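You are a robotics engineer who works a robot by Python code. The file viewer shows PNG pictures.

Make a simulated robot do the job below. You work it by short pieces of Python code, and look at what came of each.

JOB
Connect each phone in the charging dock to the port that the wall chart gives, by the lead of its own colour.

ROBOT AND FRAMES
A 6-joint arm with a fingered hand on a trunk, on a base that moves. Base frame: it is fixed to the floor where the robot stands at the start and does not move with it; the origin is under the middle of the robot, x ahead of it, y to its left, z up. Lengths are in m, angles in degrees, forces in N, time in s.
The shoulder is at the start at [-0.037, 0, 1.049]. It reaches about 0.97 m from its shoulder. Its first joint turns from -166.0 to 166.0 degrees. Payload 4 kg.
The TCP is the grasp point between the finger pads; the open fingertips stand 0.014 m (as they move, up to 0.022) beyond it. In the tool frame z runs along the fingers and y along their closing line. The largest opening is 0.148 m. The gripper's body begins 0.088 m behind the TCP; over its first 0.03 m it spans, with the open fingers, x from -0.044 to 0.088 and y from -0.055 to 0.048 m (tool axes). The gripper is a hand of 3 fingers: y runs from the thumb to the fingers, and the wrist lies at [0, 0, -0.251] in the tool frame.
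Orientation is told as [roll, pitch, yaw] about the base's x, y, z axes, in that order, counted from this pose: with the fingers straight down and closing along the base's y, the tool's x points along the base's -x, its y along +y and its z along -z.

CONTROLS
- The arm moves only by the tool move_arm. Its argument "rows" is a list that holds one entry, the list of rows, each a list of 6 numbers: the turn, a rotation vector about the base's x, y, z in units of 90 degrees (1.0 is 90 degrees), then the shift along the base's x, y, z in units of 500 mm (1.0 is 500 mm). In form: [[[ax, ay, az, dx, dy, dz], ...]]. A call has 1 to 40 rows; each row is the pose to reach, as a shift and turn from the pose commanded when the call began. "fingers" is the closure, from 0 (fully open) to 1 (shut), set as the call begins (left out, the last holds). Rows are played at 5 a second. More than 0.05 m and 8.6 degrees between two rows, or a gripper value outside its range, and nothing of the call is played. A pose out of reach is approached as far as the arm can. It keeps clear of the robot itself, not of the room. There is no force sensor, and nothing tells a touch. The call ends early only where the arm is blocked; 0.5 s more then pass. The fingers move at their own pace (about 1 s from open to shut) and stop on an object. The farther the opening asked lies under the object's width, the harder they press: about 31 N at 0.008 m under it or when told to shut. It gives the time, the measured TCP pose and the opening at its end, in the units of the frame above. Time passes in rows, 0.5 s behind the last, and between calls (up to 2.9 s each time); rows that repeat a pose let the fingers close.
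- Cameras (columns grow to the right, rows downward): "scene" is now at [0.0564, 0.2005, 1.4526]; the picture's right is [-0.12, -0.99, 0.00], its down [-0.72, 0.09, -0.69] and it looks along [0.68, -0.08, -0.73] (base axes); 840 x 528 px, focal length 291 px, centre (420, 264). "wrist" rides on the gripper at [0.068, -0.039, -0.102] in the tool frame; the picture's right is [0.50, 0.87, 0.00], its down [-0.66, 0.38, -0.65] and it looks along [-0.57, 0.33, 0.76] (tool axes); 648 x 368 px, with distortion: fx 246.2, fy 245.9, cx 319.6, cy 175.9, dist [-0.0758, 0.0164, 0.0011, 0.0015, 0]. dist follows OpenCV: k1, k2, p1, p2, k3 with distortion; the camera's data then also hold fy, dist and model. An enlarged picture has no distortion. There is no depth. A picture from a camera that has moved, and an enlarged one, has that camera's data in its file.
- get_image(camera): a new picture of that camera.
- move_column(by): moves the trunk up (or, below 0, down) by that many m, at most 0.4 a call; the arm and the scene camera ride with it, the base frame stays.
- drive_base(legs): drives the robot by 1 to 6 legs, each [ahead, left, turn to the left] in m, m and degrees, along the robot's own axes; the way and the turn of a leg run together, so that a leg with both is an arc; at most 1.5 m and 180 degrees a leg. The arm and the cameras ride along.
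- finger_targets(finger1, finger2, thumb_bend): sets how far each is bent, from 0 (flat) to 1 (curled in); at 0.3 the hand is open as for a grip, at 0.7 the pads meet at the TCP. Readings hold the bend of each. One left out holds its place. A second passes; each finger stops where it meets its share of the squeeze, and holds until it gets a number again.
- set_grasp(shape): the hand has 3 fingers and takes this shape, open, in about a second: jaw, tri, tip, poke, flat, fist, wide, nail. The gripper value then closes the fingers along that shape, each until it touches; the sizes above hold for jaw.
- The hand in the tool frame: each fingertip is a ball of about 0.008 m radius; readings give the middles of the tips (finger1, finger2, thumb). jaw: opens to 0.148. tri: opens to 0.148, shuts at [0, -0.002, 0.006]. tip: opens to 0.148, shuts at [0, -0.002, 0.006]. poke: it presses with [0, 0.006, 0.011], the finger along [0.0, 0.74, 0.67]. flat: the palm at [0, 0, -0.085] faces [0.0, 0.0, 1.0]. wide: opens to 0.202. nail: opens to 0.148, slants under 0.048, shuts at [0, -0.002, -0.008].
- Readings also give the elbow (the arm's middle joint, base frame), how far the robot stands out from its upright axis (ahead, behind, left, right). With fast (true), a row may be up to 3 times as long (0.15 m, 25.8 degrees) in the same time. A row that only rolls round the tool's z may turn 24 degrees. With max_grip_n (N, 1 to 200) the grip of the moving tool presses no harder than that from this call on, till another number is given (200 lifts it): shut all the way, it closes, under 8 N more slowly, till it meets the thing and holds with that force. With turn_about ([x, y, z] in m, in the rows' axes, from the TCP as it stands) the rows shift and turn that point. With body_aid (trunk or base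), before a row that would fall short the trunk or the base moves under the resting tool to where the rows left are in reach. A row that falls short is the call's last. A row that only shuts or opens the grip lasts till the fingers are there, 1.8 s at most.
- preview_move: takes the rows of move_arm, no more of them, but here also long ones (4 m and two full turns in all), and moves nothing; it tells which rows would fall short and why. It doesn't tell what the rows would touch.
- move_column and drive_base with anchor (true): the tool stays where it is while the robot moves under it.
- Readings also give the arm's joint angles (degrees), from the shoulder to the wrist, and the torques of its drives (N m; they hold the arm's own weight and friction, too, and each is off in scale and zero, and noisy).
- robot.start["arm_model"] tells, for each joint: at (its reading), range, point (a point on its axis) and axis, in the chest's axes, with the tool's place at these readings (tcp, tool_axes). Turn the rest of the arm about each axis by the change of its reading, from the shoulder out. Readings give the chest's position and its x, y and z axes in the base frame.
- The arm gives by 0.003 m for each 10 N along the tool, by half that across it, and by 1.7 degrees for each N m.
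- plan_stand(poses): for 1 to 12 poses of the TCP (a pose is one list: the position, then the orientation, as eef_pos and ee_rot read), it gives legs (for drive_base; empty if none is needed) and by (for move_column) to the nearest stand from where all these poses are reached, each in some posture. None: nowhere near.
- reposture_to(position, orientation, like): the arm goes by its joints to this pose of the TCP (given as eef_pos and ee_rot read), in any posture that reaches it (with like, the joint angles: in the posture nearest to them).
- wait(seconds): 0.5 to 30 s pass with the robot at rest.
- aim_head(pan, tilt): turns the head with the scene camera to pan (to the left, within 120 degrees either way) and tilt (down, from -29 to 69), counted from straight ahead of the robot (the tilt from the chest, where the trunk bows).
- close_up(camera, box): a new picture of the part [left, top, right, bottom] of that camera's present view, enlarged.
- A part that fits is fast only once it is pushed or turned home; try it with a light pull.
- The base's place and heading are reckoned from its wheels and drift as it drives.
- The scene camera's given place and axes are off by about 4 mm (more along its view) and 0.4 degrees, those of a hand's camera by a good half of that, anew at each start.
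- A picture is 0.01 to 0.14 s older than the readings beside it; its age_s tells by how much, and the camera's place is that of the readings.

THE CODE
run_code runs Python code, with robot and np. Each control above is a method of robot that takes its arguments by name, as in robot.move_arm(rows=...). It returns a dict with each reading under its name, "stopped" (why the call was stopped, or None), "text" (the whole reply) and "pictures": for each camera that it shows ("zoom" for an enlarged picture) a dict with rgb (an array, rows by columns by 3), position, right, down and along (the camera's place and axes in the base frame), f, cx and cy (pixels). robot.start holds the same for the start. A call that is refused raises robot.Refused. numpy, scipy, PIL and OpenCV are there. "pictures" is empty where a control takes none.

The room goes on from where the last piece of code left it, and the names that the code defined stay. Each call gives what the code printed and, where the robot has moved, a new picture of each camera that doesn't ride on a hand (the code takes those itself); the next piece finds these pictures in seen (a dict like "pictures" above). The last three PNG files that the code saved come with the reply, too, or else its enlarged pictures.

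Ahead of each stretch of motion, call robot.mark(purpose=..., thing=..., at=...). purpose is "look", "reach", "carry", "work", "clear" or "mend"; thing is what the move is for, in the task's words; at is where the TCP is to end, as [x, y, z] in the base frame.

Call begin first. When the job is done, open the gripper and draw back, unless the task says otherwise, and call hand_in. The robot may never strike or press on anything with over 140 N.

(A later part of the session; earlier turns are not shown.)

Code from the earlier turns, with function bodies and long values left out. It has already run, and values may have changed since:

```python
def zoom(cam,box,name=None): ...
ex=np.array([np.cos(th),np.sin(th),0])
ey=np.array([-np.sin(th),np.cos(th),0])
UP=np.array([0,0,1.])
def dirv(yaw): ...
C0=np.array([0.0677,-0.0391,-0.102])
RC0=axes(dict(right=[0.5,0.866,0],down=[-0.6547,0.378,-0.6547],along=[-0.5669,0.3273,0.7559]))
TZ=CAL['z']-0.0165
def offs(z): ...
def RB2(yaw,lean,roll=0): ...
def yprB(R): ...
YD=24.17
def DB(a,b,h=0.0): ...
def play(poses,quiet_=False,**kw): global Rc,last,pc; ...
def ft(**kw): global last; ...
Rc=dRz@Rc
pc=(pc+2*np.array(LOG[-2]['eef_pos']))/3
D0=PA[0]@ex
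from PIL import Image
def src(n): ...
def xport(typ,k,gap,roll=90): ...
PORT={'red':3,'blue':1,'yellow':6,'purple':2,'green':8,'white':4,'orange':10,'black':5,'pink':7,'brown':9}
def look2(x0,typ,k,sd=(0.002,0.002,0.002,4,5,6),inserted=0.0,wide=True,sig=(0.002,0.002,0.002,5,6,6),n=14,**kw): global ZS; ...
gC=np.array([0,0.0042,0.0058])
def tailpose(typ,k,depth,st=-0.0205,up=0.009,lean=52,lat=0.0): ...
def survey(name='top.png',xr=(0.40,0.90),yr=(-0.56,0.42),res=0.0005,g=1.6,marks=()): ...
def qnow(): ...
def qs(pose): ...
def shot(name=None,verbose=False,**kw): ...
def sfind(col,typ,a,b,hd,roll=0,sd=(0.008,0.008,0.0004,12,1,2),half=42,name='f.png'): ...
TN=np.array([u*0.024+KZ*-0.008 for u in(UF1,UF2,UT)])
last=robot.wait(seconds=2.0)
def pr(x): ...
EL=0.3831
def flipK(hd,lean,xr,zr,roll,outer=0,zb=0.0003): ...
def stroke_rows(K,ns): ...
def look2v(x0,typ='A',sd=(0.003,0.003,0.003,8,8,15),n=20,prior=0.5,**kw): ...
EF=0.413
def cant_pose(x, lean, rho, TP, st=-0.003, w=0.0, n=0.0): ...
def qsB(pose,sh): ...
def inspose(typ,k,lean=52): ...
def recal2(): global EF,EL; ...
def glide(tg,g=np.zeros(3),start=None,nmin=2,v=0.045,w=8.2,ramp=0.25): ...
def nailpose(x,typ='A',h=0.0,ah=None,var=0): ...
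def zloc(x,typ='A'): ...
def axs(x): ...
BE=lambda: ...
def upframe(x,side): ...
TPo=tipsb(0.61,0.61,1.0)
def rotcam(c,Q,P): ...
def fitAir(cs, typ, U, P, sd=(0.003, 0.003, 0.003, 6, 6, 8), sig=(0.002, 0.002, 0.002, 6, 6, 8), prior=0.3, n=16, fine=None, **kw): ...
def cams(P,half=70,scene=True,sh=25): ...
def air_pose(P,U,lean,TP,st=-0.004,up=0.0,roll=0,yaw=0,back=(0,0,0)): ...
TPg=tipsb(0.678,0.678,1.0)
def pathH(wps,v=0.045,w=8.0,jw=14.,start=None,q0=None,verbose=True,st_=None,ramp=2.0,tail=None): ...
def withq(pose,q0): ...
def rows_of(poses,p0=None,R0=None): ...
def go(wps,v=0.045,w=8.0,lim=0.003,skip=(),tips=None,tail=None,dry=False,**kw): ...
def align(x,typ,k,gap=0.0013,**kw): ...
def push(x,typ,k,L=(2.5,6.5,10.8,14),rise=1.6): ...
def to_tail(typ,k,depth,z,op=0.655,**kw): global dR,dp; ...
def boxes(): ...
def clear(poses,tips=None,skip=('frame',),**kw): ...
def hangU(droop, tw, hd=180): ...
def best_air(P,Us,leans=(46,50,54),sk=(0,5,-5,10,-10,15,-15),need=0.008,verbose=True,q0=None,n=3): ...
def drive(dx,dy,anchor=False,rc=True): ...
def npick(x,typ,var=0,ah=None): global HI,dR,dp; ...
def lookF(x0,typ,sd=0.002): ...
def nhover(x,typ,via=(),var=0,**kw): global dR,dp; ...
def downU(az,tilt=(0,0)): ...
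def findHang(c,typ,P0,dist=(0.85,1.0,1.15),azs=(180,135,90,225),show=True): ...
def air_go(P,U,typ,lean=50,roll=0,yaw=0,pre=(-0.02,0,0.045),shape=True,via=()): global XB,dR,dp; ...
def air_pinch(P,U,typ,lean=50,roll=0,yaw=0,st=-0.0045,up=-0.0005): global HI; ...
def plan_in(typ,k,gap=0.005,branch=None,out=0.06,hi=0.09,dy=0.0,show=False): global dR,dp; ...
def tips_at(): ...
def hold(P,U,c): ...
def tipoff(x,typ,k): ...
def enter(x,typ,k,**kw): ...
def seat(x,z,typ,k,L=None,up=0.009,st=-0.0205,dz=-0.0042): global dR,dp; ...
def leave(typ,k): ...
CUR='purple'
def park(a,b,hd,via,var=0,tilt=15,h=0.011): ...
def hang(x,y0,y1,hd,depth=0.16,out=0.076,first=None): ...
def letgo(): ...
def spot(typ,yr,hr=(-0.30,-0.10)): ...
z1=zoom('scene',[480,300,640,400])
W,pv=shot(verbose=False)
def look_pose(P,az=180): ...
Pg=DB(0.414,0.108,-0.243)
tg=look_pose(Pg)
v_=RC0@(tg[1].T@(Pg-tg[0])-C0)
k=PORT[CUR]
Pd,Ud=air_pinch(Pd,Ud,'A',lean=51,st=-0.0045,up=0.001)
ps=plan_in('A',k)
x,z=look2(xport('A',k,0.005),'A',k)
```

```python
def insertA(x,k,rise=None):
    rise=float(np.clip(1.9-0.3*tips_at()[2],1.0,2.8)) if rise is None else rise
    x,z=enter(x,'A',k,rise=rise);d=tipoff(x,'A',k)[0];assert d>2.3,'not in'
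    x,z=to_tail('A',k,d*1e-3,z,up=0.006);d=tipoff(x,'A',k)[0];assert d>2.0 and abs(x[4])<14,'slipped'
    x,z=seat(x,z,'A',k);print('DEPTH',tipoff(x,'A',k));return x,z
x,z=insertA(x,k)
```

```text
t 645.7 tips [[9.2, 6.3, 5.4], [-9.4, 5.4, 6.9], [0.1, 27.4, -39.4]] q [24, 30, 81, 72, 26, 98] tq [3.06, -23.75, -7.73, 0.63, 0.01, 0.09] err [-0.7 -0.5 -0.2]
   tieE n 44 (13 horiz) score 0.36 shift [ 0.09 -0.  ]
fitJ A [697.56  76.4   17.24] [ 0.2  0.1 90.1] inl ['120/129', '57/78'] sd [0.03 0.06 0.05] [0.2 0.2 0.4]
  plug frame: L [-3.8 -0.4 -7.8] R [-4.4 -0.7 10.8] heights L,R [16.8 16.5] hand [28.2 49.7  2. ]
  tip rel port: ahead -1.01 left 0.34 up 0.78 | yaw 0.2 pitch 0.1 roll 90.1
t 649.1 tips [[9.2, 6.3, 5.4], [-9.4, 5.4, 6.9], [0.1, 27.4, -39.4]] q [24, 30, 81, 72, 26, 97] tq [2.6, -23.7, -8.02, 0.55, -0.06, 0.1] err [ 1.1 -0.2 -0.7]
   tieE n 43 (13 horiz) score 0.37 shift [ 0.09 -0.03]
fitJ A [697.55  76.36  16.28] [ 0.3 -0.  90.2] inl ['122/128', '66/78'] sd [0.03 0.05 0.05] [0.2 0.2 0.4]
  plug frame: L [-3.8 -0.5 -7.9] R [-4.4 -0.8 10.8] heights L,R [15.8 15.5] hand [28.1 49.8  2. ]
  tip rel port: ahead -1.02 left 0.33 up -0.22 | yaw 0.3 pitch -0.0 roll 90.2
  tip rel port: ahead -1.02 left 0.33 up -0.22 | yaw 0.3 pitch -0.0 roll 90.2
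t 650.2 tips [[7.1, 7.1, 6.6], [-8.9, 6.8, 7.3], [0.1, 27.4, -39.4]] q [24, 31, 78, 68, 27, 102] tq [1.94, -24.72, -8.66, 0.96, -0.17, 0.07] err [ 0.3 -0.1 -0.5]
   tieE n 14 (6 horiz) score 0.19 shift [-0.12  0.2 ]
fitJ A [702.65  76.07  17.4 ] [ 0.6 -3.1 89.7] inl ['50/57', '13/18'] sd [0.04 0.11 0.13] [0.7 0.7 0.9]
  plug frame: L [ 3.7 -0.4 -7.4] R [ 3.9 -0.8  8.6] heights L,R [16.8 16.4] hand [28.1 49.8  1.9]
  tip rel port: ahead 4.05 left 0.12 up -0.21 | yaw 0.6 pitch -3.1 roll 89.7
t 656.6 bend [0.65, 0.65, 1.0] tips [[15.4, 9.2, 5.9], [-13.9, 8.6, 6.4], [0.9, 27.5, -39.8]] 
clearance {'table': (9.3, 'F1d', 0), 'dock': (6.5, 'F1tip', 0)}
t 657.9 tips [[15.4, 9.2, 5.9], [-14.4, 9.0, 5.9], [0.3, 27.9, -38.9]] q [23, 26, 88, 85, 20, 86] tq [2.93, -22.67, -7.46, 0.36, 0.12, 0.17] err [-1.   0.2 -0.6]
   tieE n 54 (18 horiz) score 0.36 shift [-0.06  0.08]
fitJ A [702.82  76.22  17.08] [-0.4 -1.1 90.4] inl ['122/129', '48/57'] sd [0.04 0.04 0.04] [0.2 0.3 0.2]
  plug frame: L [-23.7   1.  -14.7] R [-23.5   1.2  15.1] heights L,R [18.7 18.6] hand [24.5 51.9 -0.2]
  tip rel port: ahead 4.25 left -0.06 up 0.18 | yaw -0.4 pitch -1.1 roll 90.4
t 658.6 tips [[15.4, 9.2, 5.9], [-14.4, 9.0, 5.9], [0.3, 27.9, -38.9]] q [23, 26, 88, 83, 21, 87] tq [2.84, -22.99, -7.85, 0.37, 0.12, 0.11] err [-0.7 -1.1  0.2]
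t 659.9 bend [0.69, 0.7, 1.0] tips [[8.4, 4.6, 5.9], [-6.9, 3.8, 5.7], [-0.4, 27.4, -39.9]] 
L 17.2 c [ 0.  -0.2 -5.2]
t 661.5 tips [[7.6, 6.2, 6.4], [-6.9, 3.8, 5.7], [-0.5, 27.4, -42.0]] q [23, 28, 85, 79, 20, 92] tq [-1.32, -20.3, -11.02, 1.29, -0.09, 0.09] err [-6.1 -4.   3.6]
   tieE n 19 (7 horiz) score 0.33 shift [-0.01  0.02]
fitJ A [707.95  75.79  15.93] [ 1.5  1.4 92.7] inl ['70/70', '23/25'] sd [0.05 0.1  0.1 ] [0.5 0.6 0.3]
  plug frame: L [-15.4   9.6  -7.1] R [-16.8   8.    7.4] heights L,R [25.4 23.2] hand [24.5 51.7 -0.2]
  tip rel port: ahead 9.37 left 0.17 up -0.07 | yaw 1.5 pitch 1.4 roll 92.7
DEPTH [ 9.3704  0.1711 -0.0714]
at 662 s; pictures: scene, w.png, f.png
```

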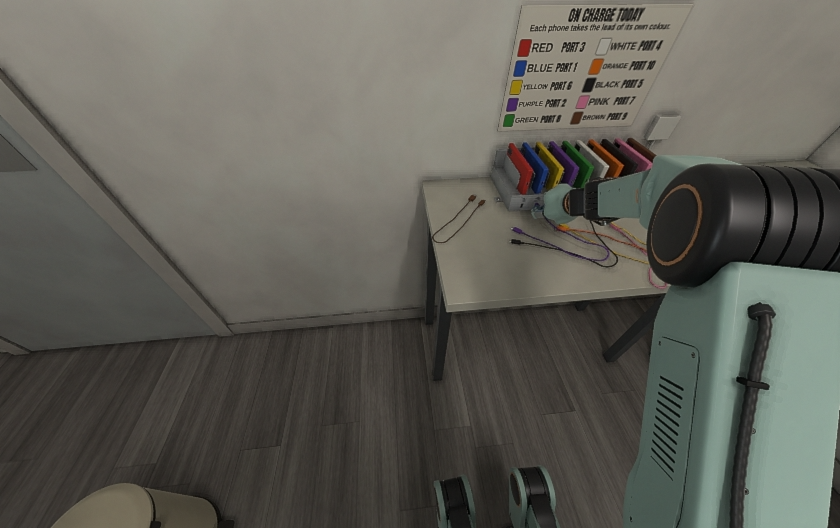

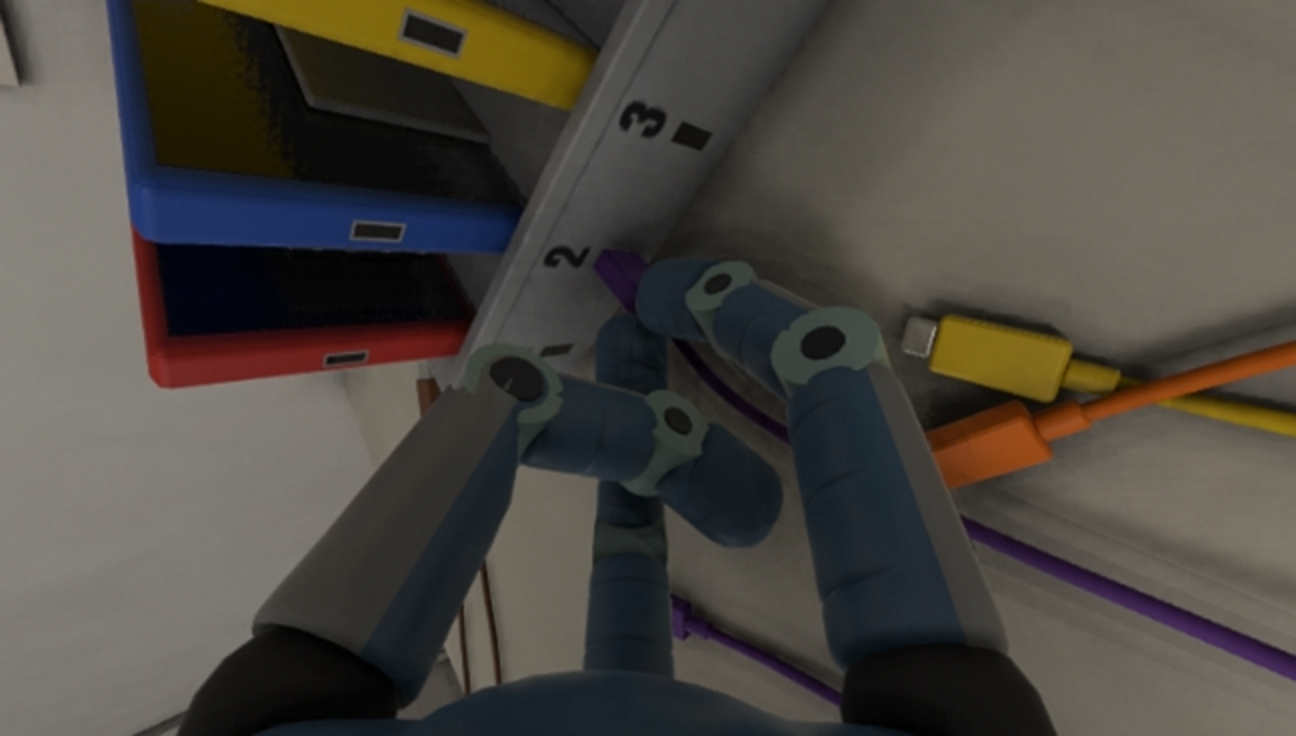

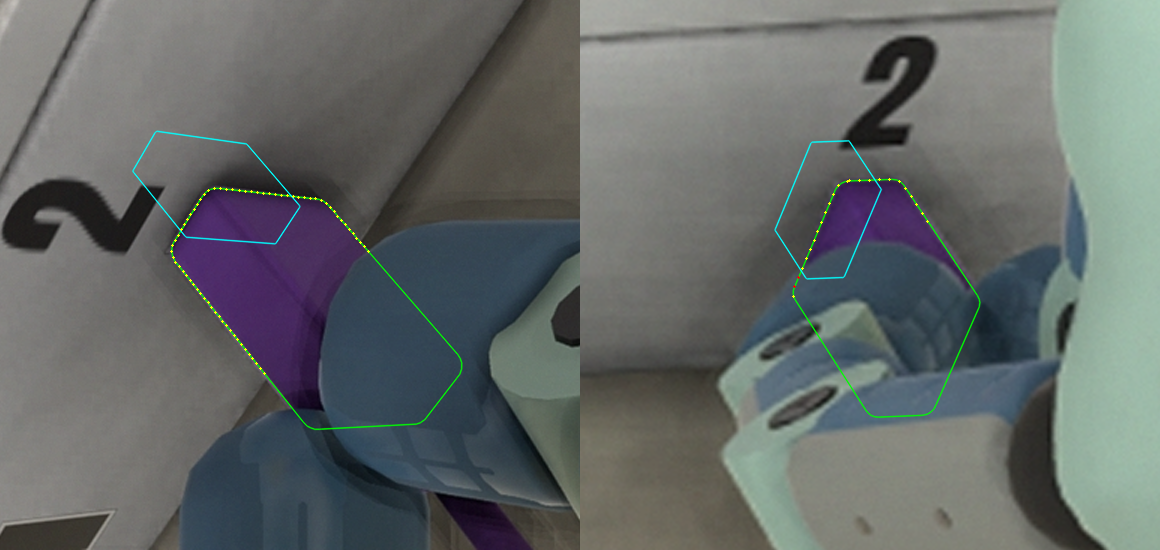

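```python
ps=leave('A',k);robot.mark(purpose='clear',thing='purple lead, dock plug',at=ps[-1][0].tolist());play(ps)
CUR='brown';xa_=sfind('brown','A',0.788,0.243,-38);xc_=sfind('brown','C',0.763,0.219,-38)
R=RB2(YD+52,10,0);tg=(DB(0.622,0.235,0.055)-R@gC,R)
robot.mark(purpose='reach',thing='brown lead (part its two plugs)',at=(tg[0]+ex*0.15).tolist())
go([DB(0.64,0.13,0.075),tg]);drive(0.15,0);recal2()
xa_=sfind('brown','A',0.788,0.243,-38) if False else xa_
xa_,z=lookF(xa_,'A',sd=0.003);pr(xa_);dp,dR=offs(z);print(dp*1e3)
xc_,z=lookF(xc_,'C',sd=0.003);pr(xc_)
```

```text
t 663.1 tips [[8.1, 5.2, 6.9], [-5.9, 3.1, 5.2], [0.2, 27.3, -42.6]] q [24, 24, 89, 80, 21, 91] tq [2.7, -21.61, -8.1, 0.38, 0.1, 0.15] err [-0.4 -1.2 -1.3]
fit A [0.6177 0.5483 0.8025] [-14.1  -0.4  -0.3] inl 110/118 sc 79 sd [0.47 0.08 0.3 ] [0.3 0.5 1. ] | others [(79, 0), (79, 0)]
brown A [789.2 243.6   3.3 -38.5  -0.4  -0.3]
fit C [0.6041 0.5167 0.8021] [-16.7  -0.3  -0.7] inl 77/79 sc 65 sd [0.47 0.08 0.3 ] [0.5 0.6 1.6] | others [(65, -1), (63, -1)]
brown C [763.8 220.5   2.9 -41.1  -0.3  -0.7]
rows 11 way [[24, 24, 89, 80, 21, 91], [8, 33, 52, 11, 76, 119]] J2min 21 J3 52 89 |J5|min 21
clearance all > 12 mm
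t 665.8 tips [[8.1, 5.2, 6.9], [-5.9, 3.1, 5.2], [0.3, 26.2, -41.8]] q [8, 33, 52, 11, 76, 119] tq [1.4, -24.54, -8.01, 0.38, -0.01, 0.15] err [-0.1 -1.3 -0.4]
t 667.7 None base [0.0, 0.3074, 25.1] q [8, 33, 52, 11, 76, 119]
base at 0.127 0.28
n 3 d ex mm 0.34 d ey mm 1.53 yaw deg 0.048 sd [0.0719 0.0916]
recal n 3 YD 24.489 D0 0.7193 L0 0.119
fitJ A [789.38 245.78   4.03] [-38.3  -0.    0.4] inl ['179/220'] sd [0.04 0.04 0.09] [0.1 0.4 0.3]
  plug frame: L [-15.9 -16.1  50.4] R [ -1.9 -17.8  48.4] heights L,R [54.4 52.3] hand [76.5 10.  -0.1]
  tips (along,left,up) F1,F2,T [[-1.9, -18.1, 48.3], [-15.9, -16.4, 50.3], [-10.5, -49.1, 93.6]] heights [52.3 54.4 97.6] handB [52.1 10.  -0.1]
plug [789.4 245.8   4.  -38.3  -0.    0.4] bend [0.69, 0.71, 1.0]
[ 0.4718 -0.6637  1.1743]
fitJ C [764.17 222.58   3.69] [-40.7  -0.2  -0.3] inl ['55/87'] sd [0.08 0.06 0.1 ] [0.4 0.5 0.3]
  plug frame: L [-11.3  16.7  50.7] R [ 2.8 15.6 48.7] heights L,R [54.4 52.3] hand [76.5 10.  -0.1]
  tips (along,left,up) F1,F2,T [[2.8, 15.8, 48.7], [-11.3, 16.9, 50.6], [-4.7, -15.5, 93.9]] heights [52.3 54.4 97.6] handB [52.1 10.  -0.1]
plug [764.2 222.6   3.7 -40.7  -0.2  -0.3] bend [0.69, 0.71, 1.0]
at 668 s; pictures: scene, w.png, f.png
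```

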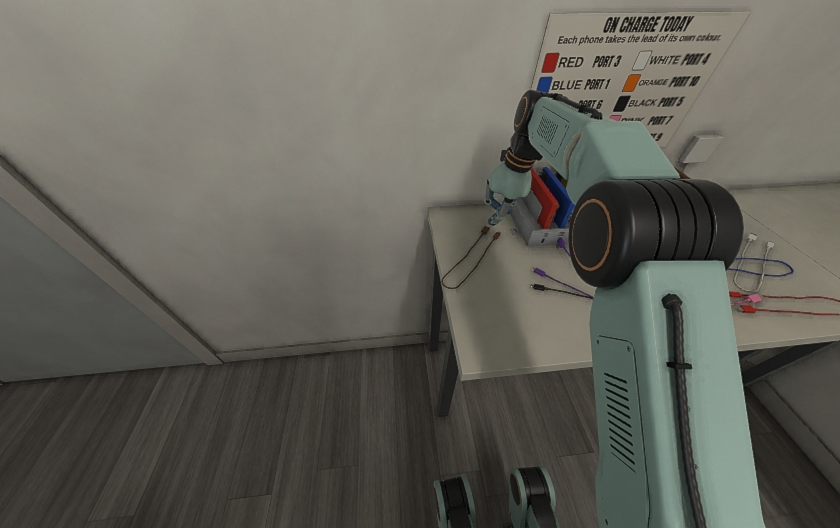

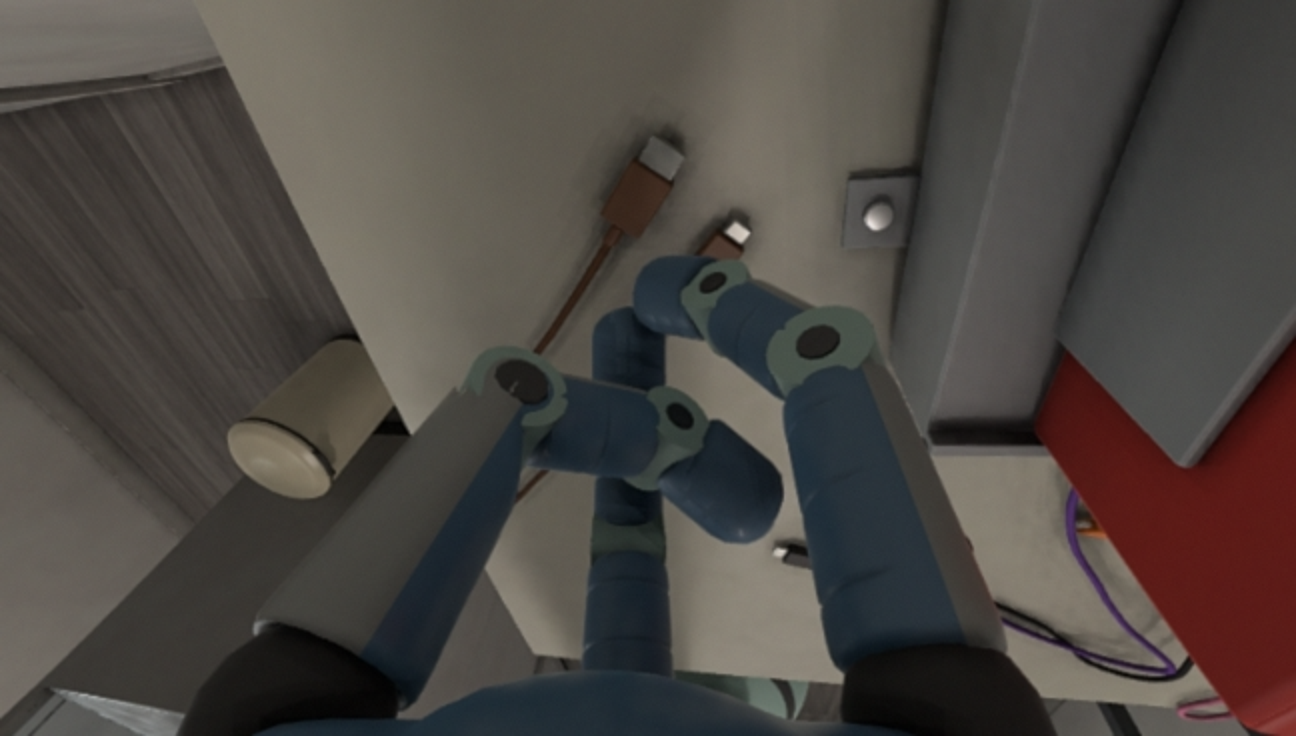

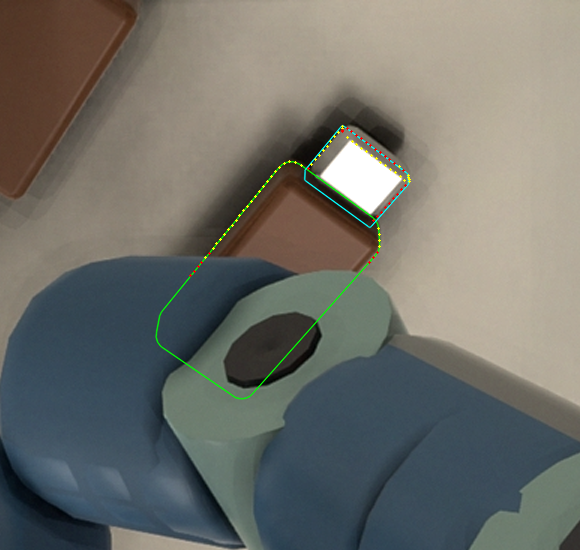

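```python
im=survey('top.png',xr=(0.40,0.90),yr=(-0.56,0.42),res=0.0007)
W=robot.get_image(camera='wrist')['pictures']['wrist'];Image.fromarray(W['rgb']).resize((1296,736),Image.BICUBIC).save('w.png')
S=robot.get_image(camera='scene')['pictures']['scene'];Image.fromarray(S['rgb']).resize((1260,792),Image.BICUBIC).save('s.png')
print(BE()@(pc-[0,0,TZ]),yprB(Rc),qnow(),last['fingertips'])
print(EF,EL,D0)
```

```text
[0.7729 0.24   0.0612] [76.5  9.9 -0.1] [  8.1  33.1  52.5  10.7  76.  118.6] [[0.0081, 0.0052, 0.0069], [-0.0059, 0.0031, 0.0052], [-0.0006, 0.0278, -0.0431]]
0.4142199833730397 0.3847502772874391 0.7193414286812886
at 668 s; pictures: top.png, w.png, s.png
```

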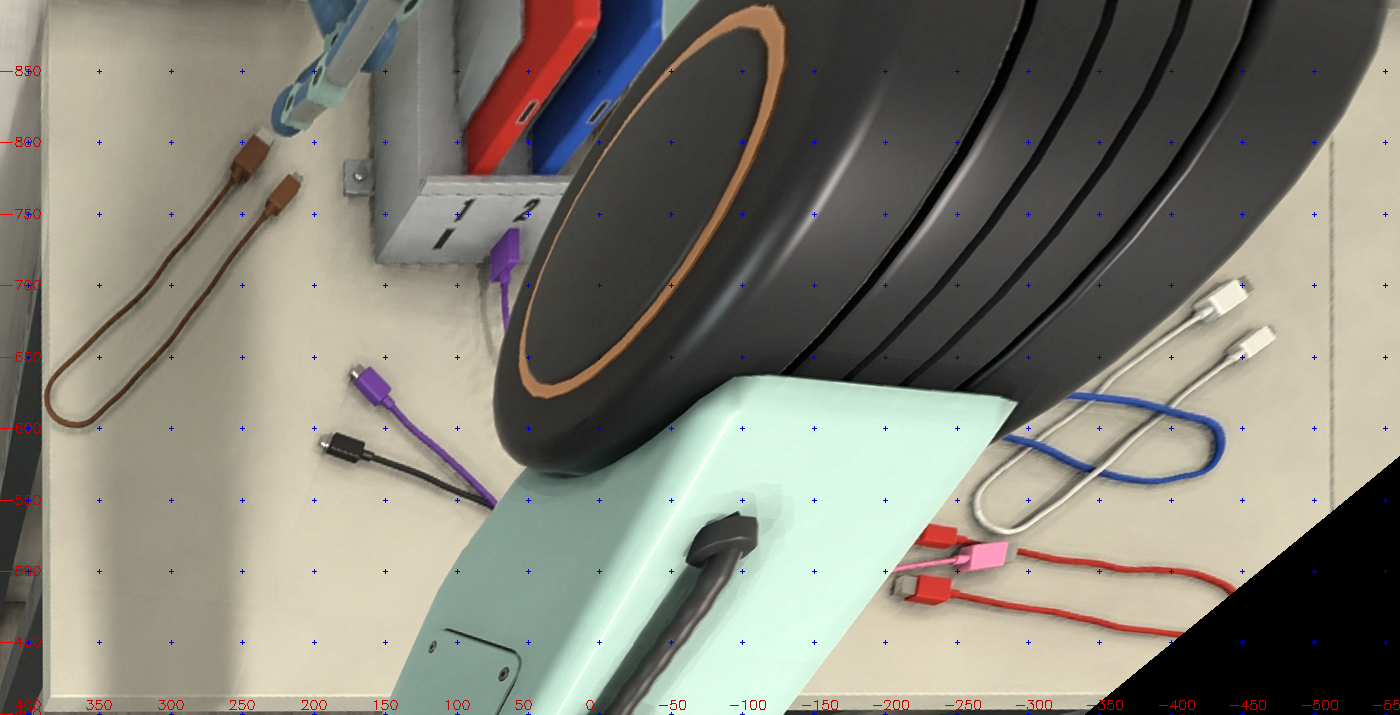

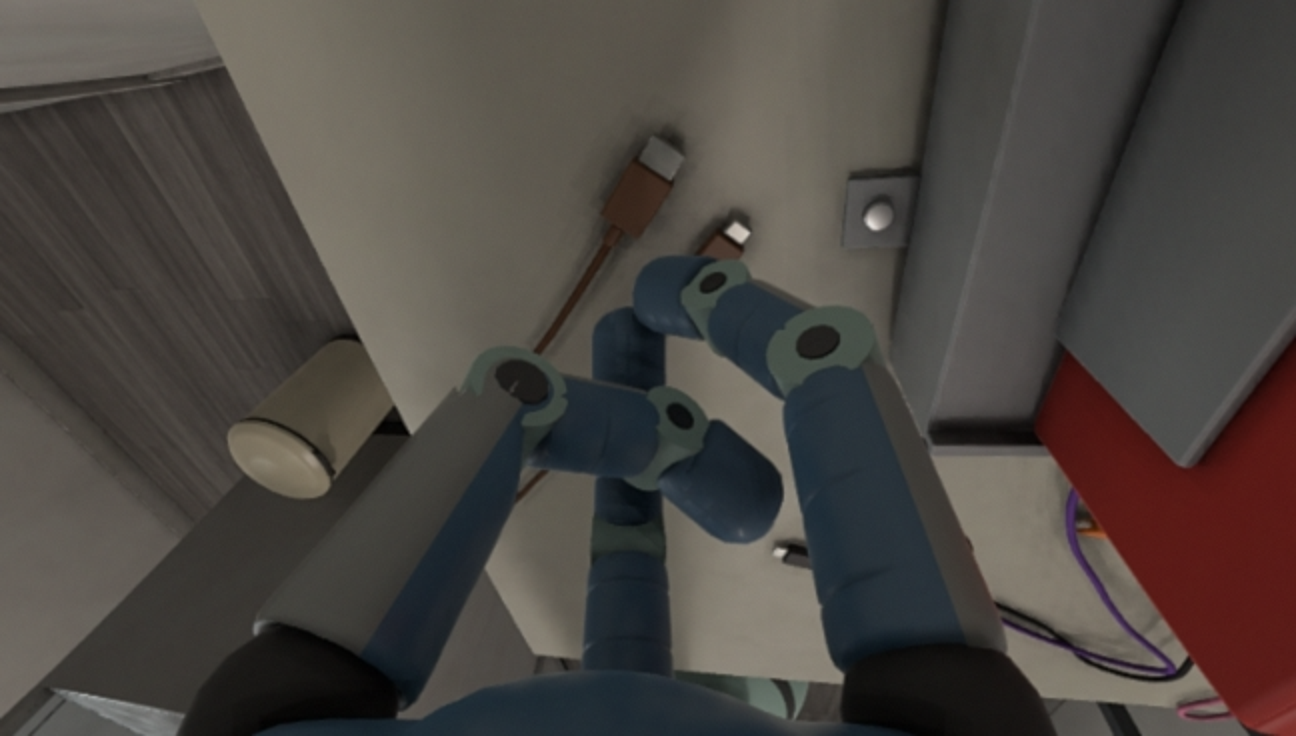

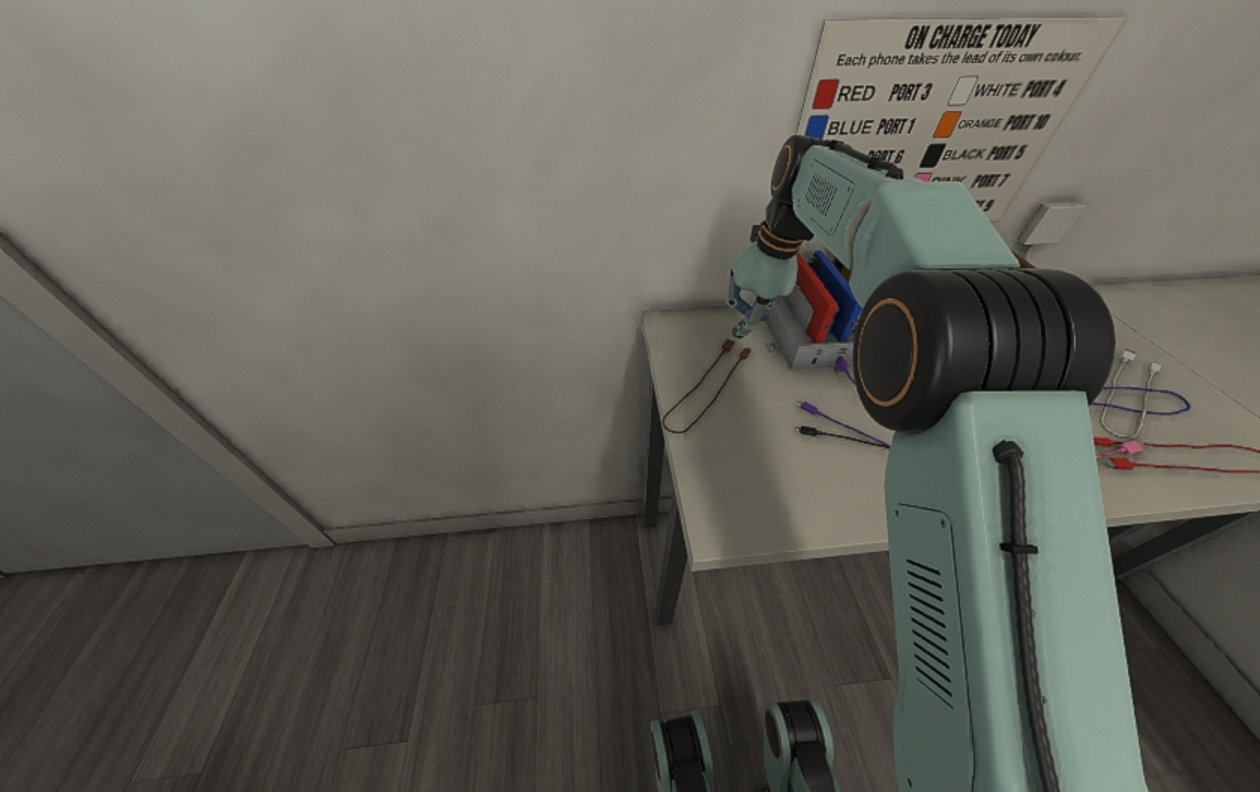

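```python
CUR='brown'
F=np.array(last['fingertips']);g=(F[0]+F[1])/2
ax=dirv(xa_[3]);nl=np.cross(UP,ax)
G=xc_[:3]+nl*0.0160;G[2]=TZ+0.0105
print('gap',np.round(BE()@(G-[0,0,TZ])*1e3,1),'lat from A',(G-xa_[:3])@nl*1e3,'tips now',np.round(BE()@(pc-dp+Rc@g-[0,0,TZ])*1e3,1),dp,dR)
p1=G-Rc@g+dp
ps=glide((p1,Rc),nmin=5,v=0.02)+[(p1-nl*s,Rc) for s in(0.004,0.011,0.018)]+[(p1-nl*0.016+UP*0.012,Rc),(p1-nl*0.012+UP*0.035,Rc),(p1-nl*0.004+UP*0.048,Rc)]
print(clear(ps));print(robot.preview_move(rows=[rows_of(ps)])['text'][:200])
```

```text
gap [774.1 235.1  10.5] lat from A -17.81801552896113 tips now [771.7 237.7  53.4] [ 0.0005 -0.0007  0.0012] [[ 1.      0.0008  0.0007]
 [-0.0008  1.      0.0015]
 [-0.0007 -0.0015  1.    ]]
clearance {'table': (2.7, 'F1tip', 4), 'dock': (11.6, 'F1p', 7)}
{'table': (np.float64(0.002668698283620048), np.str_('F1tip'), 4), 'dock': (np.float64(0.011614974923498824), np.str_('F1p'), 7)}
every row is in reach
fingertips at the last pose, as now bent (base frame): [[0.614, 0.527, 0.857], [0.6, 0.532, 0.859], [0.599, 0.499, 0.903]]
at 668 s; pictures: scene
```

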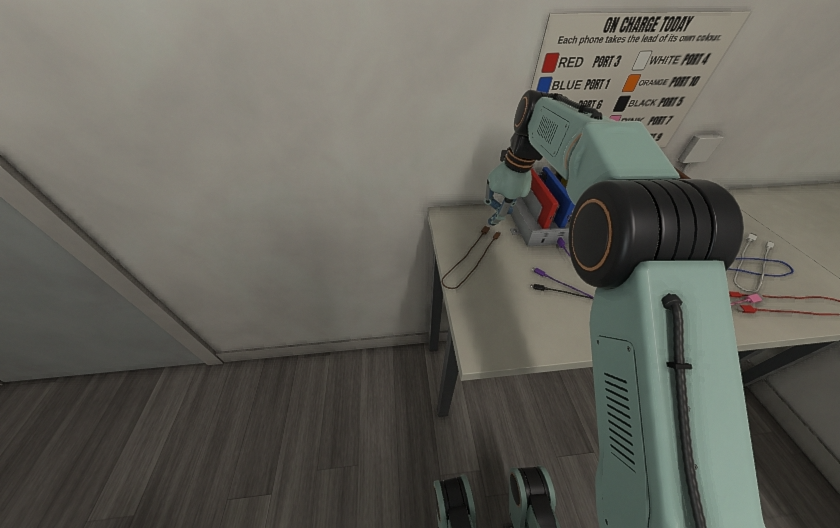

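```python
robot.mark(purpose='work',thing='brown lead, push its phone plug aside to make room',at=(p1-nl*0.018).tolist())
play(ps)
xa_=sfind('brown','A',0.7894,0.2458,-38.3);
W=robot.get_image(camera='wrist')['pictures']['wrist'];Image.fromarray(W['rgb']).resize((1296,736),Image.BICUBIC).save('w.png')
im=survey('top.png',xr=(0.58,0.86),yr=(0.10,0.42),res=0.0003)
```

```text
t 670.4 tips [[8.2, 5.3, 5.5], [-5.9, 3.1, 5.2], [-0.1, 27.5, -40.6]] q [9, 33, 52, 11, 77, 118] tq [1.67, -24.43, -8.3, 0.4, 0.01, 0.08] err [ 0.6 -2.  -0.3]
fit A [0.6173 0.5499 0.8025] [-13.8  -0.3  -0.3] inl 112/124 sc 84 sd [0.38 0.05 0.3 ] [0.2 0.4 0.9] | others [(84, 0), (84, 0)]
brown A [789.7 244.7   3.3 -38.3  -0.3  -0.3]
at 670 s; pictures: scene, f.png, w.png, top.png
```

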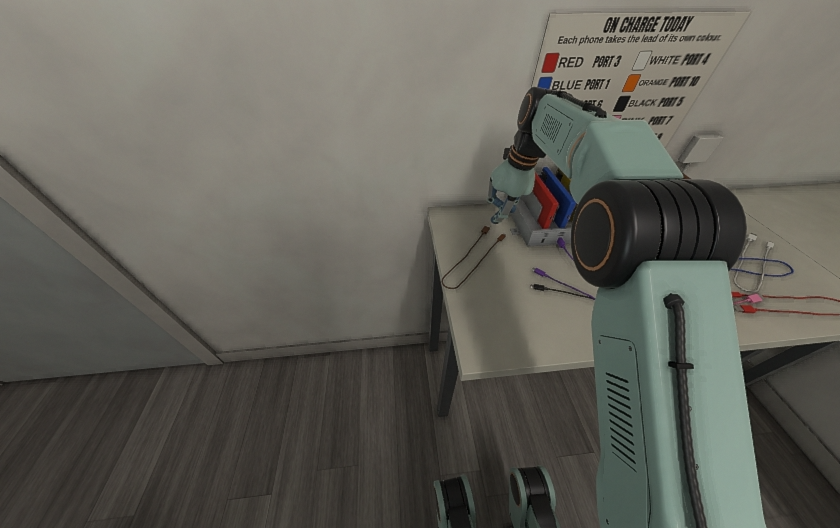

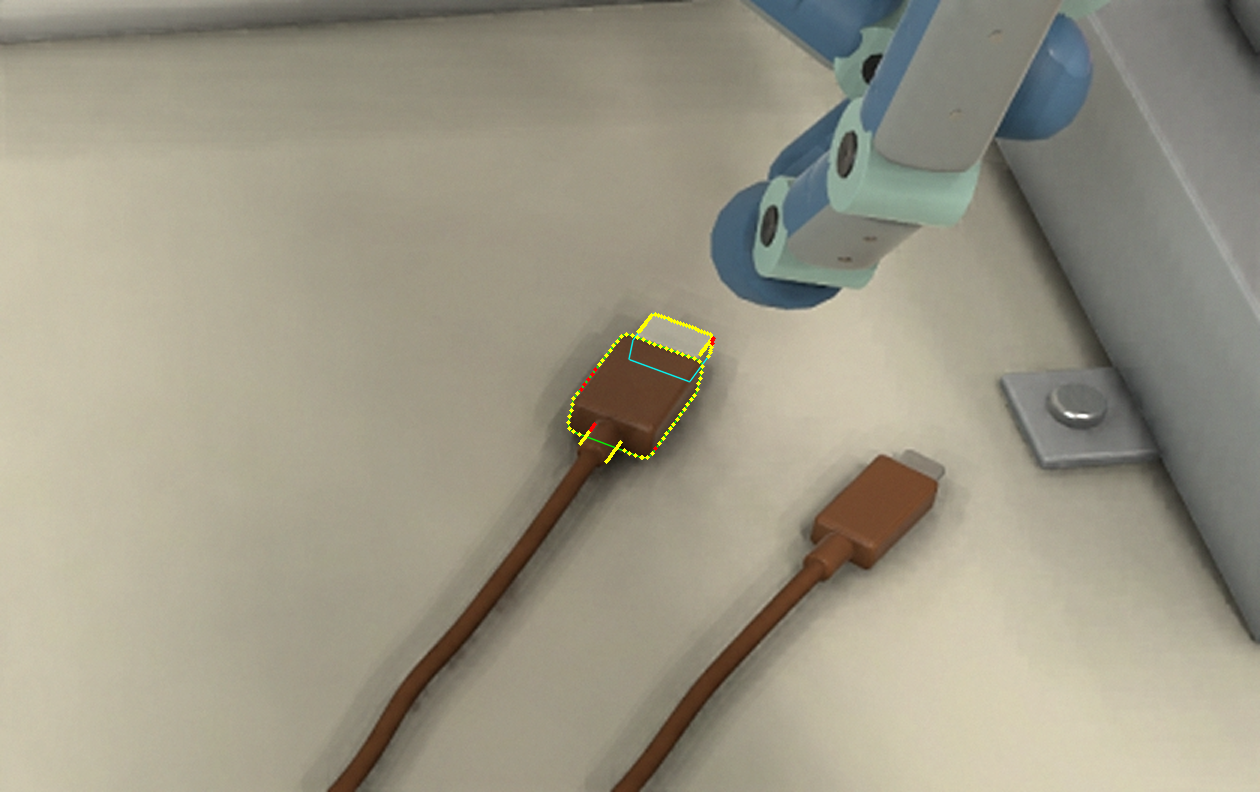

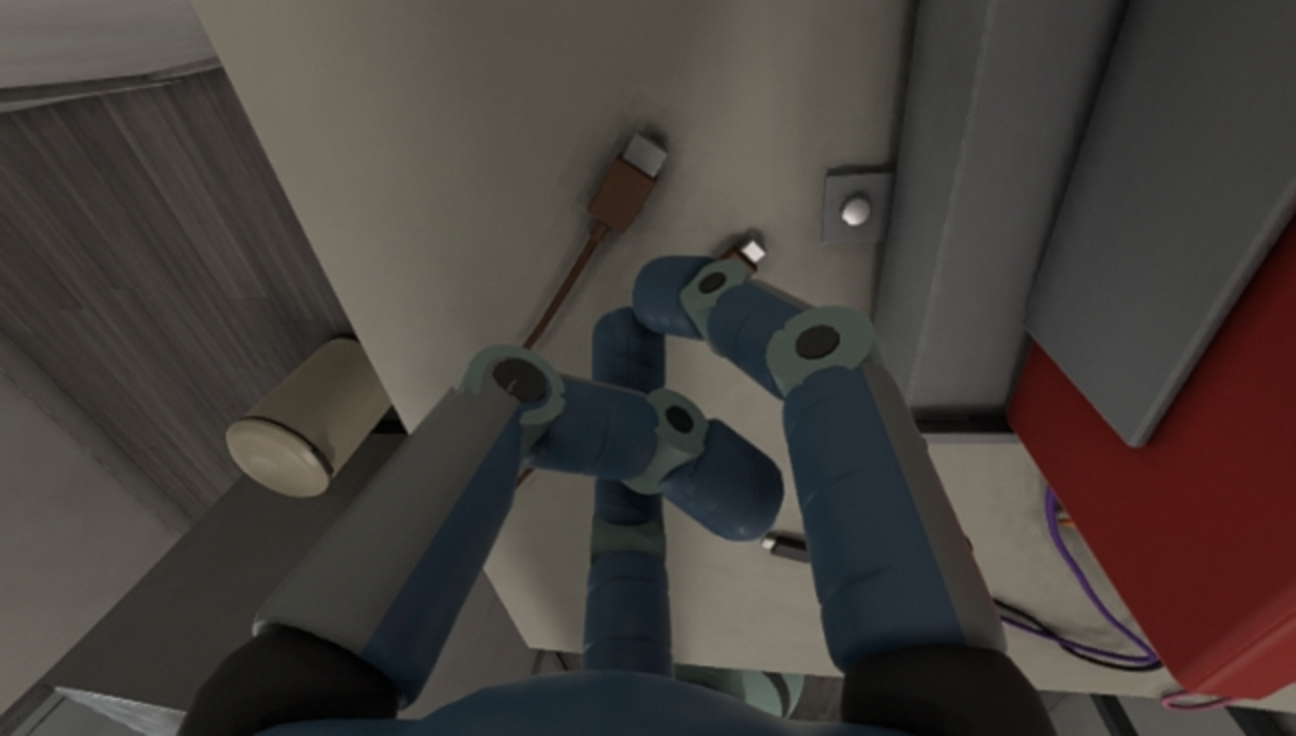

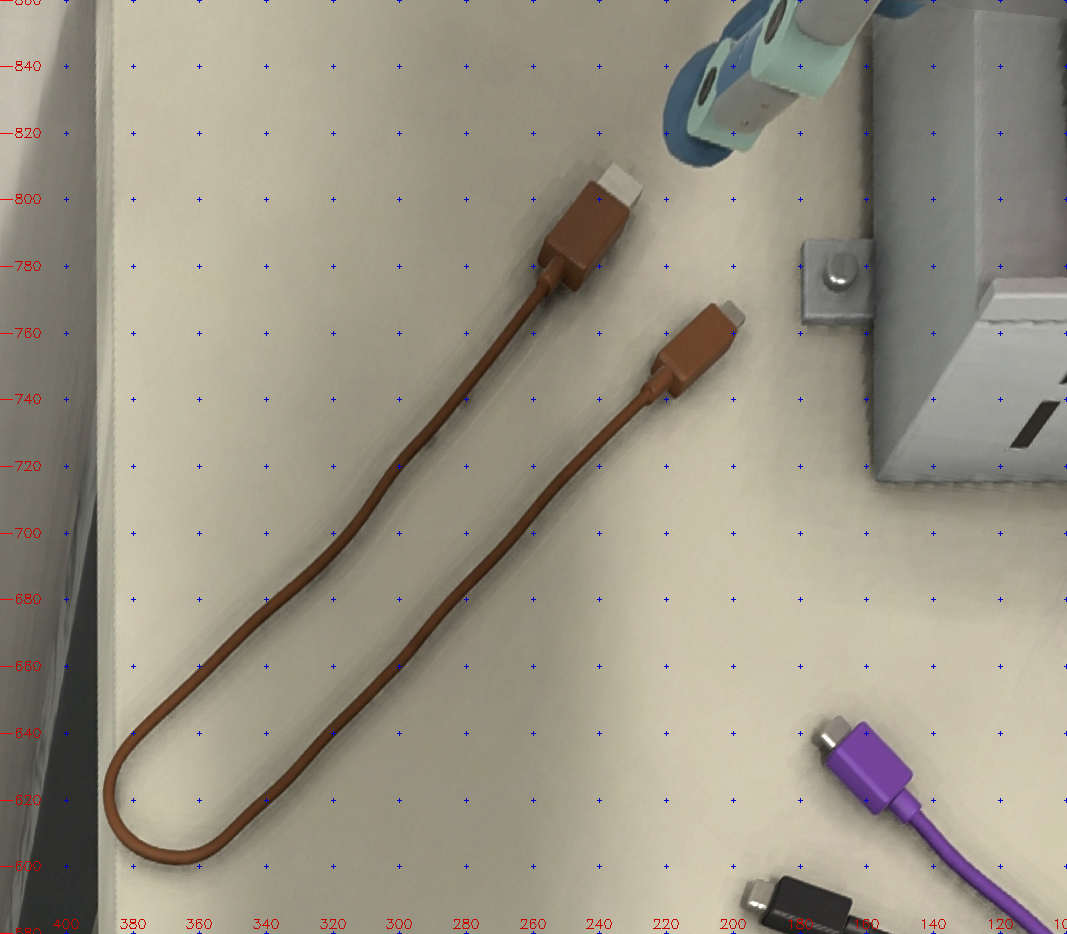

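```python
def base_now():
    b=np.r_[last['robot x, y, heading'][:2],0];return b@ex,b@ey
def evalstand(bx,by,yh,k,typ='A',h=-0.245):
    b0=base_now();sh=ex*(bx-b0[0])+ey*(by-b0[1]);P=DB(EF+0.003,yh,h)
    L={'hang':(DB(EF-0.076,yh-0.05,-0.16),RB2(YD+145,0,0)),'hang120':(DB(EF-0.076,yh-0.05,-0.16),RB2(YD+145+120,0,0)),'look':look_pose(P),'pinch':air_pose(P,downU(180),51,TPg),'ins':inspose(typ,k),'tail':tailpose(typ,k,0.009)}
    print('base',bx,by,'yh',yh)
    for n,p in L.items(): print('   ',n,qsB(p,sh))
for bx,by in((-0.02,0.282),(-0.02,0.2),(-0.02,0.13),(0.0,0.17)):
    evalstand(bx,by,0.17,9)
print(qs(nailpose(xa_,'A',var=120)),qs(nailpose(xa_,'A',var=0)),qs(nailpose(xa_,'A',var=-120)))
```

```text
base -0.02 0.282 yh 0.17
    hang [[24, 20, 123, 13, 25, 0]]
    hang120 [[24, 20, 123, 13, 25, -120]]
    look [[21, 28, 146, -22, -48, 3]]
    pinch [[20, 38, 136, -21, -47, 3]]
    ins []
    tail []
base -0.02 0.2 yh 0.17
    hang [[13, 17, 127, 8, 22, 16]]
    hang120 [[13, 17, 127, 8, 22, -104]]
    look []
    pinch [[6, 37, 139, -6, -49, 1]]
    ins [[40, 48, 51, -117, -41, -75], [40, 48, 51, 63, 41, 105]]
    tail [[41, 47, 52, -117, -41, -75], [41, 47, 52, 63, 41, 105]]
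base -0.02 0.13 yh 0.17
    hang [[2, 17, 129, 1, 21, 32]]
    hang120 [[2, 17, 129, 1, 21, -88]]
    look []
    pinch [[-7, 37, 138, 8, -49, -1]]
    ins [[35, 39, 67, -110, -33, -82], [35, 39, 67, 70, 34, 98]]
    tail [[36, 38, 68, -110, -34, -82], [36, 38, 68, 70, 34, 98]]
base 0.0 0.17 yh 0.17
    hang [[9, 15, 132, 6, 19, 22]]
    hang120 [[9, 15, 132, 6, 19, -98]]
    look []
    pinch [[0, 38, 142, 0, -52, 0]]
    ins [[39, 41, 65, -110, -37, -84], [39, 41, 65, 70, 37, 96]]
    tail [[40, 40, 66, -110, -38, -84], [40, 40, 66, 70, 38, 96]]
[[4, 47, 35, 1, 85, 95]] [[4, 47, 35, 1, 85, -145]] [[4, 47, 35, 1, 85, -25]]
at 670 s; pictures: none, as the robot has not moved
```

```python
evalstand(-0.04,0.18,0.25,9);evalstand(-0.04,0.18,0.2,9)
tg=nailpose(xa_,'A',h=0.017,var=120);print(clear([tg],TN))
robot.mark(purpose='reach',thing='brown lead, dock plug',at=tg[0].tolist())
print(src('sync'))
# is there room to open the hand here?
print(clear([(pc,Rc)],np.array([[0.071,0.041,0.006],[-0.071,0.041,0.006],[0,-0.082,0.006]])))
```

```text
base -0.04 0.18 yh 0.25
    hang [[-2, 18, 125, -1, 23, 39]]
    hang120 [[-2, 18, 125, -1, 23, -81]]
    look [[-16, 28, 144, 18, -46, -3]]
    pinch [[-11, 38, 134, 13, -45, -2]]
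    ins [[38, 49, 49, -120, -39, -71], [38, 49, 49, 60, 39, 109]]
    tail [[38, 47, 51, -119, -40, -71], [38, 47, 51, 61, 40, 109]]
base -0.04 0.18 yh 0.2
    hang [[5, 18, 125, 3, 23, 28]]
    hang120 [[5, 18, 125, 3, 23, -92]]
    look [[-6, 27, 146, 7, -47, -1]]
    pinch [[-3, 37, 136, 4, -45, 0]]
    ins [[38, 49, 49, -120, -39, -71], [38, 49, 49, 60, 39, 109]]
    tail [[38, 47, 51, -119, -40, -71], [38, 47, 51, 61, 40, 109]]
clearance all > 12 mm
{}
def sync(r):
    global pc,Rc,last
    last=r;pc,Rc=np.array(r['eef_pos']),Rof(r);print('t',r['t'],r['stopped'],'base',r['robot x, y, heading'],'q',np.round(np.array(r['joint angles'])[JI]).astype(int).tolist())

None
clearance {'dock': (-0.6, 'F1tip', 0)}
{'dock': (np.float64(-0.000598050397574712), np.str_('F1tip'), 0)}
at 670 s; pictures: none, as the robot has not moved
```

```python
x,z=nhover(xa_,'A',var=120);print(last['fingertips'],dp)
```

```text
rows 7 way [[8, 33, 52, 11, 77, 118], [4, 51, 18, 1, 97, 95], [4, 48, 31, 1, 88, 95]] J2min 33 J3 18 52 |J5|min 77
clearance all > 12 mm
t 672.3 tips [[20.8, 11.8, -7.8], [-20.2, 11.6, -7.2], [-0.1, -24.0, -8.1]] q [5, 48, 30, 1, 88, 94] tq [1.63, -28.3, -7.49, 0.14, -0.04, 0.18] err [ 0.1 -2.5 -0.5]
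no ports in view
fitJ A [791.25 244.65   4.04] [-38.5   0.2   0.1] inl ['137/176'] sd [0.05 0.05 0.09] [0.2 0.3 0.3]
  plug frame: L [ -0.9 -20.6  20. ] R [34.6 -0.2 20.4] heights L,R [24.  24.6] hand [106.1  -0.1  -0. ]
  tips (along,left,up) F1,F2,T [[34.6, -0.3, 20.4], [-0.9, -20.6, 19.9], [-1.4, 20.2, 20.8]] heights [24.6 24.  24.8] handB [81.6 -0.1 -0. ]
plug [791.3 244.6   4.  -38.5   0.2   0.1] bend [0.66, 0.66, 0.54]
[[0.0208, 0.0118, -0.0078], [-0.0202, 0.0116, -0.0072], [-0.0001, -0.024, -0.0081]] [-0.0015 -0.0001  0.0012]
at 672 s; pictures: scene, w.png, f.png
```

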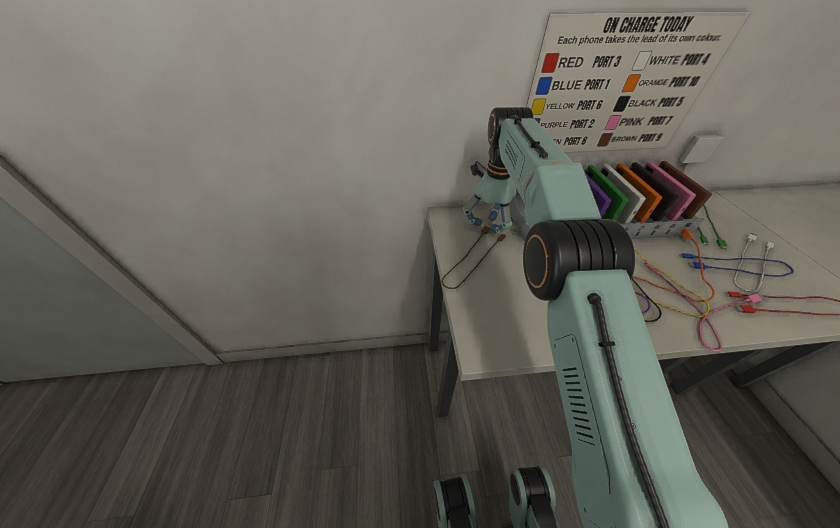

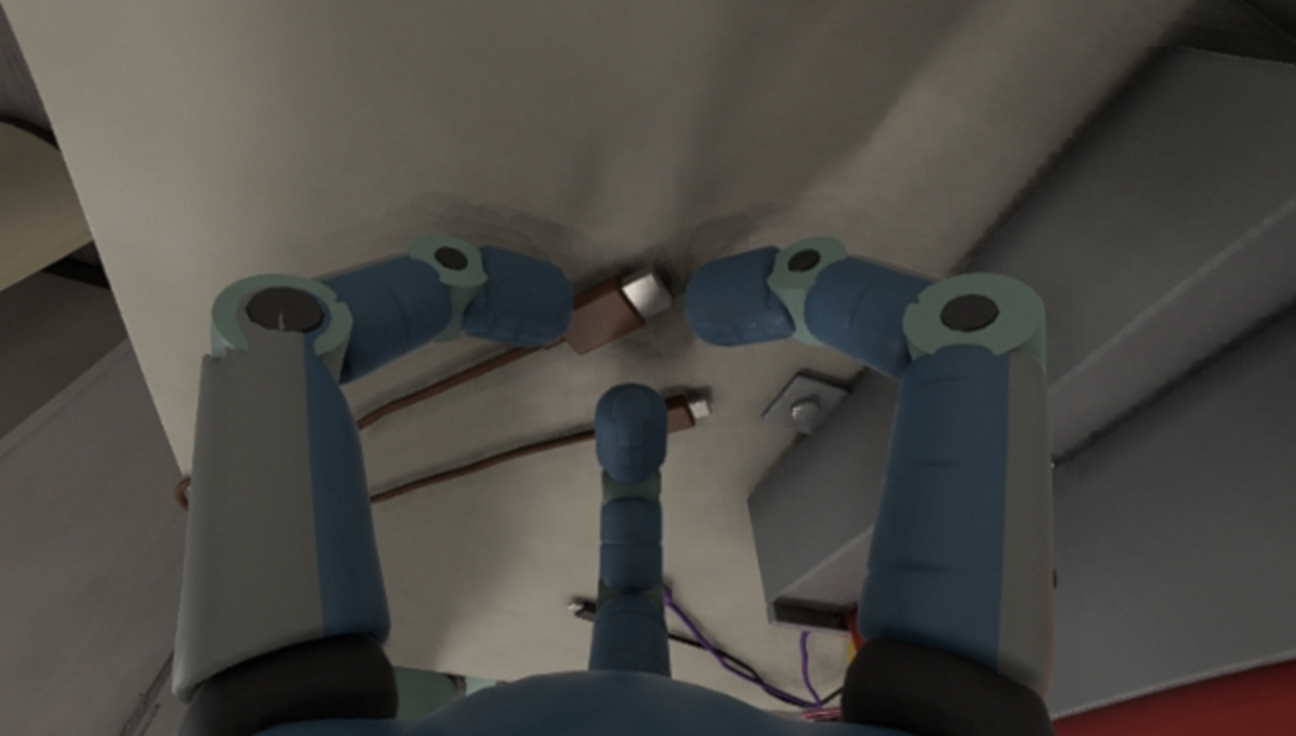

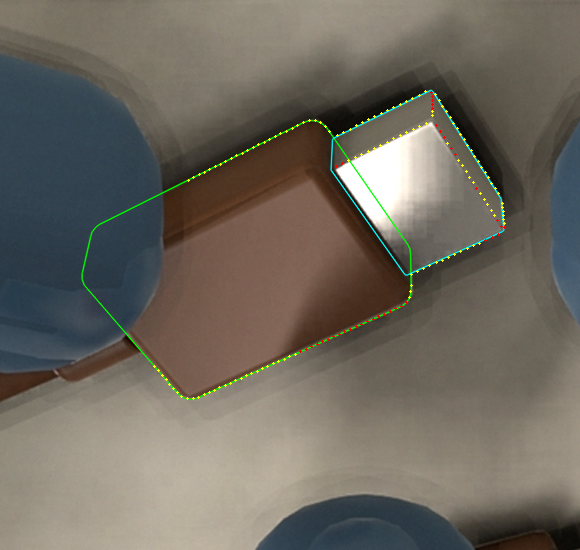

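```python
x,z=npick(x,'A',var=120,ah=0.010)
```

```text
t 673.1 tips [[20.8, 11.8, -7.8], [-20.2, 11.6, -7.2], [-0.1, -24.0, -8.1]] q [4, 48, 33, 1, 85, 95] tq [1.19, -28.47, -7.59, 0.12, -0.03, 0.11] err [ 1.8 -1.5 -1.1]
t 674.6 tips [[11.7, 6.7, -8.8], [-13.9, 7.9, -9.6], [-0.4, -16.6, -7.7]] q [4, 48, 33, 1, 85, 95] tq [1.36, -26.79, -7.34, 0.0, 0.09, 0.14] err [ 1.1 -1.6  1. ]
t 675.7 tips [[12.4, 6.2, -8.6], [-14.5, 7.9, -8.7], [-0.4, -16.6, -7.7]] q [4, 48, 29, 1, 89, 95] tq [0.96, -27.41, -8.06, 0.08, 0.11, 0.12] err [ 1.7 -0.6  0.4]
no ports in view
fitJ A [788.06 247.93  20.15] [-39.4   3.4  -1.4] inl ['39/95'] sd [0.67 0.47 0.82] [0.7 1.2 1.1]
  plug frame: L [  7.6 -13.9   7.9] R [29.8  1.4  6.9] heights L,R [28.8 28.7] hand [106.2  -0.1  -0.1]
  tips (along,left,up) F1,F2,T [[29.8, 1.6, 6.8], [7.6, -13.7, 8.2], [7.0, 14.5, 7.2]] heights [28.7 28.8 27.8] handB [81.7 -0.1 -0.1]
plug [788.1 247.9  20.1 -39.4   3.4  -1.4] bend [0.72, 0.71, 0.58]
at 676 s; pictures: scene, w.png, f.png
```

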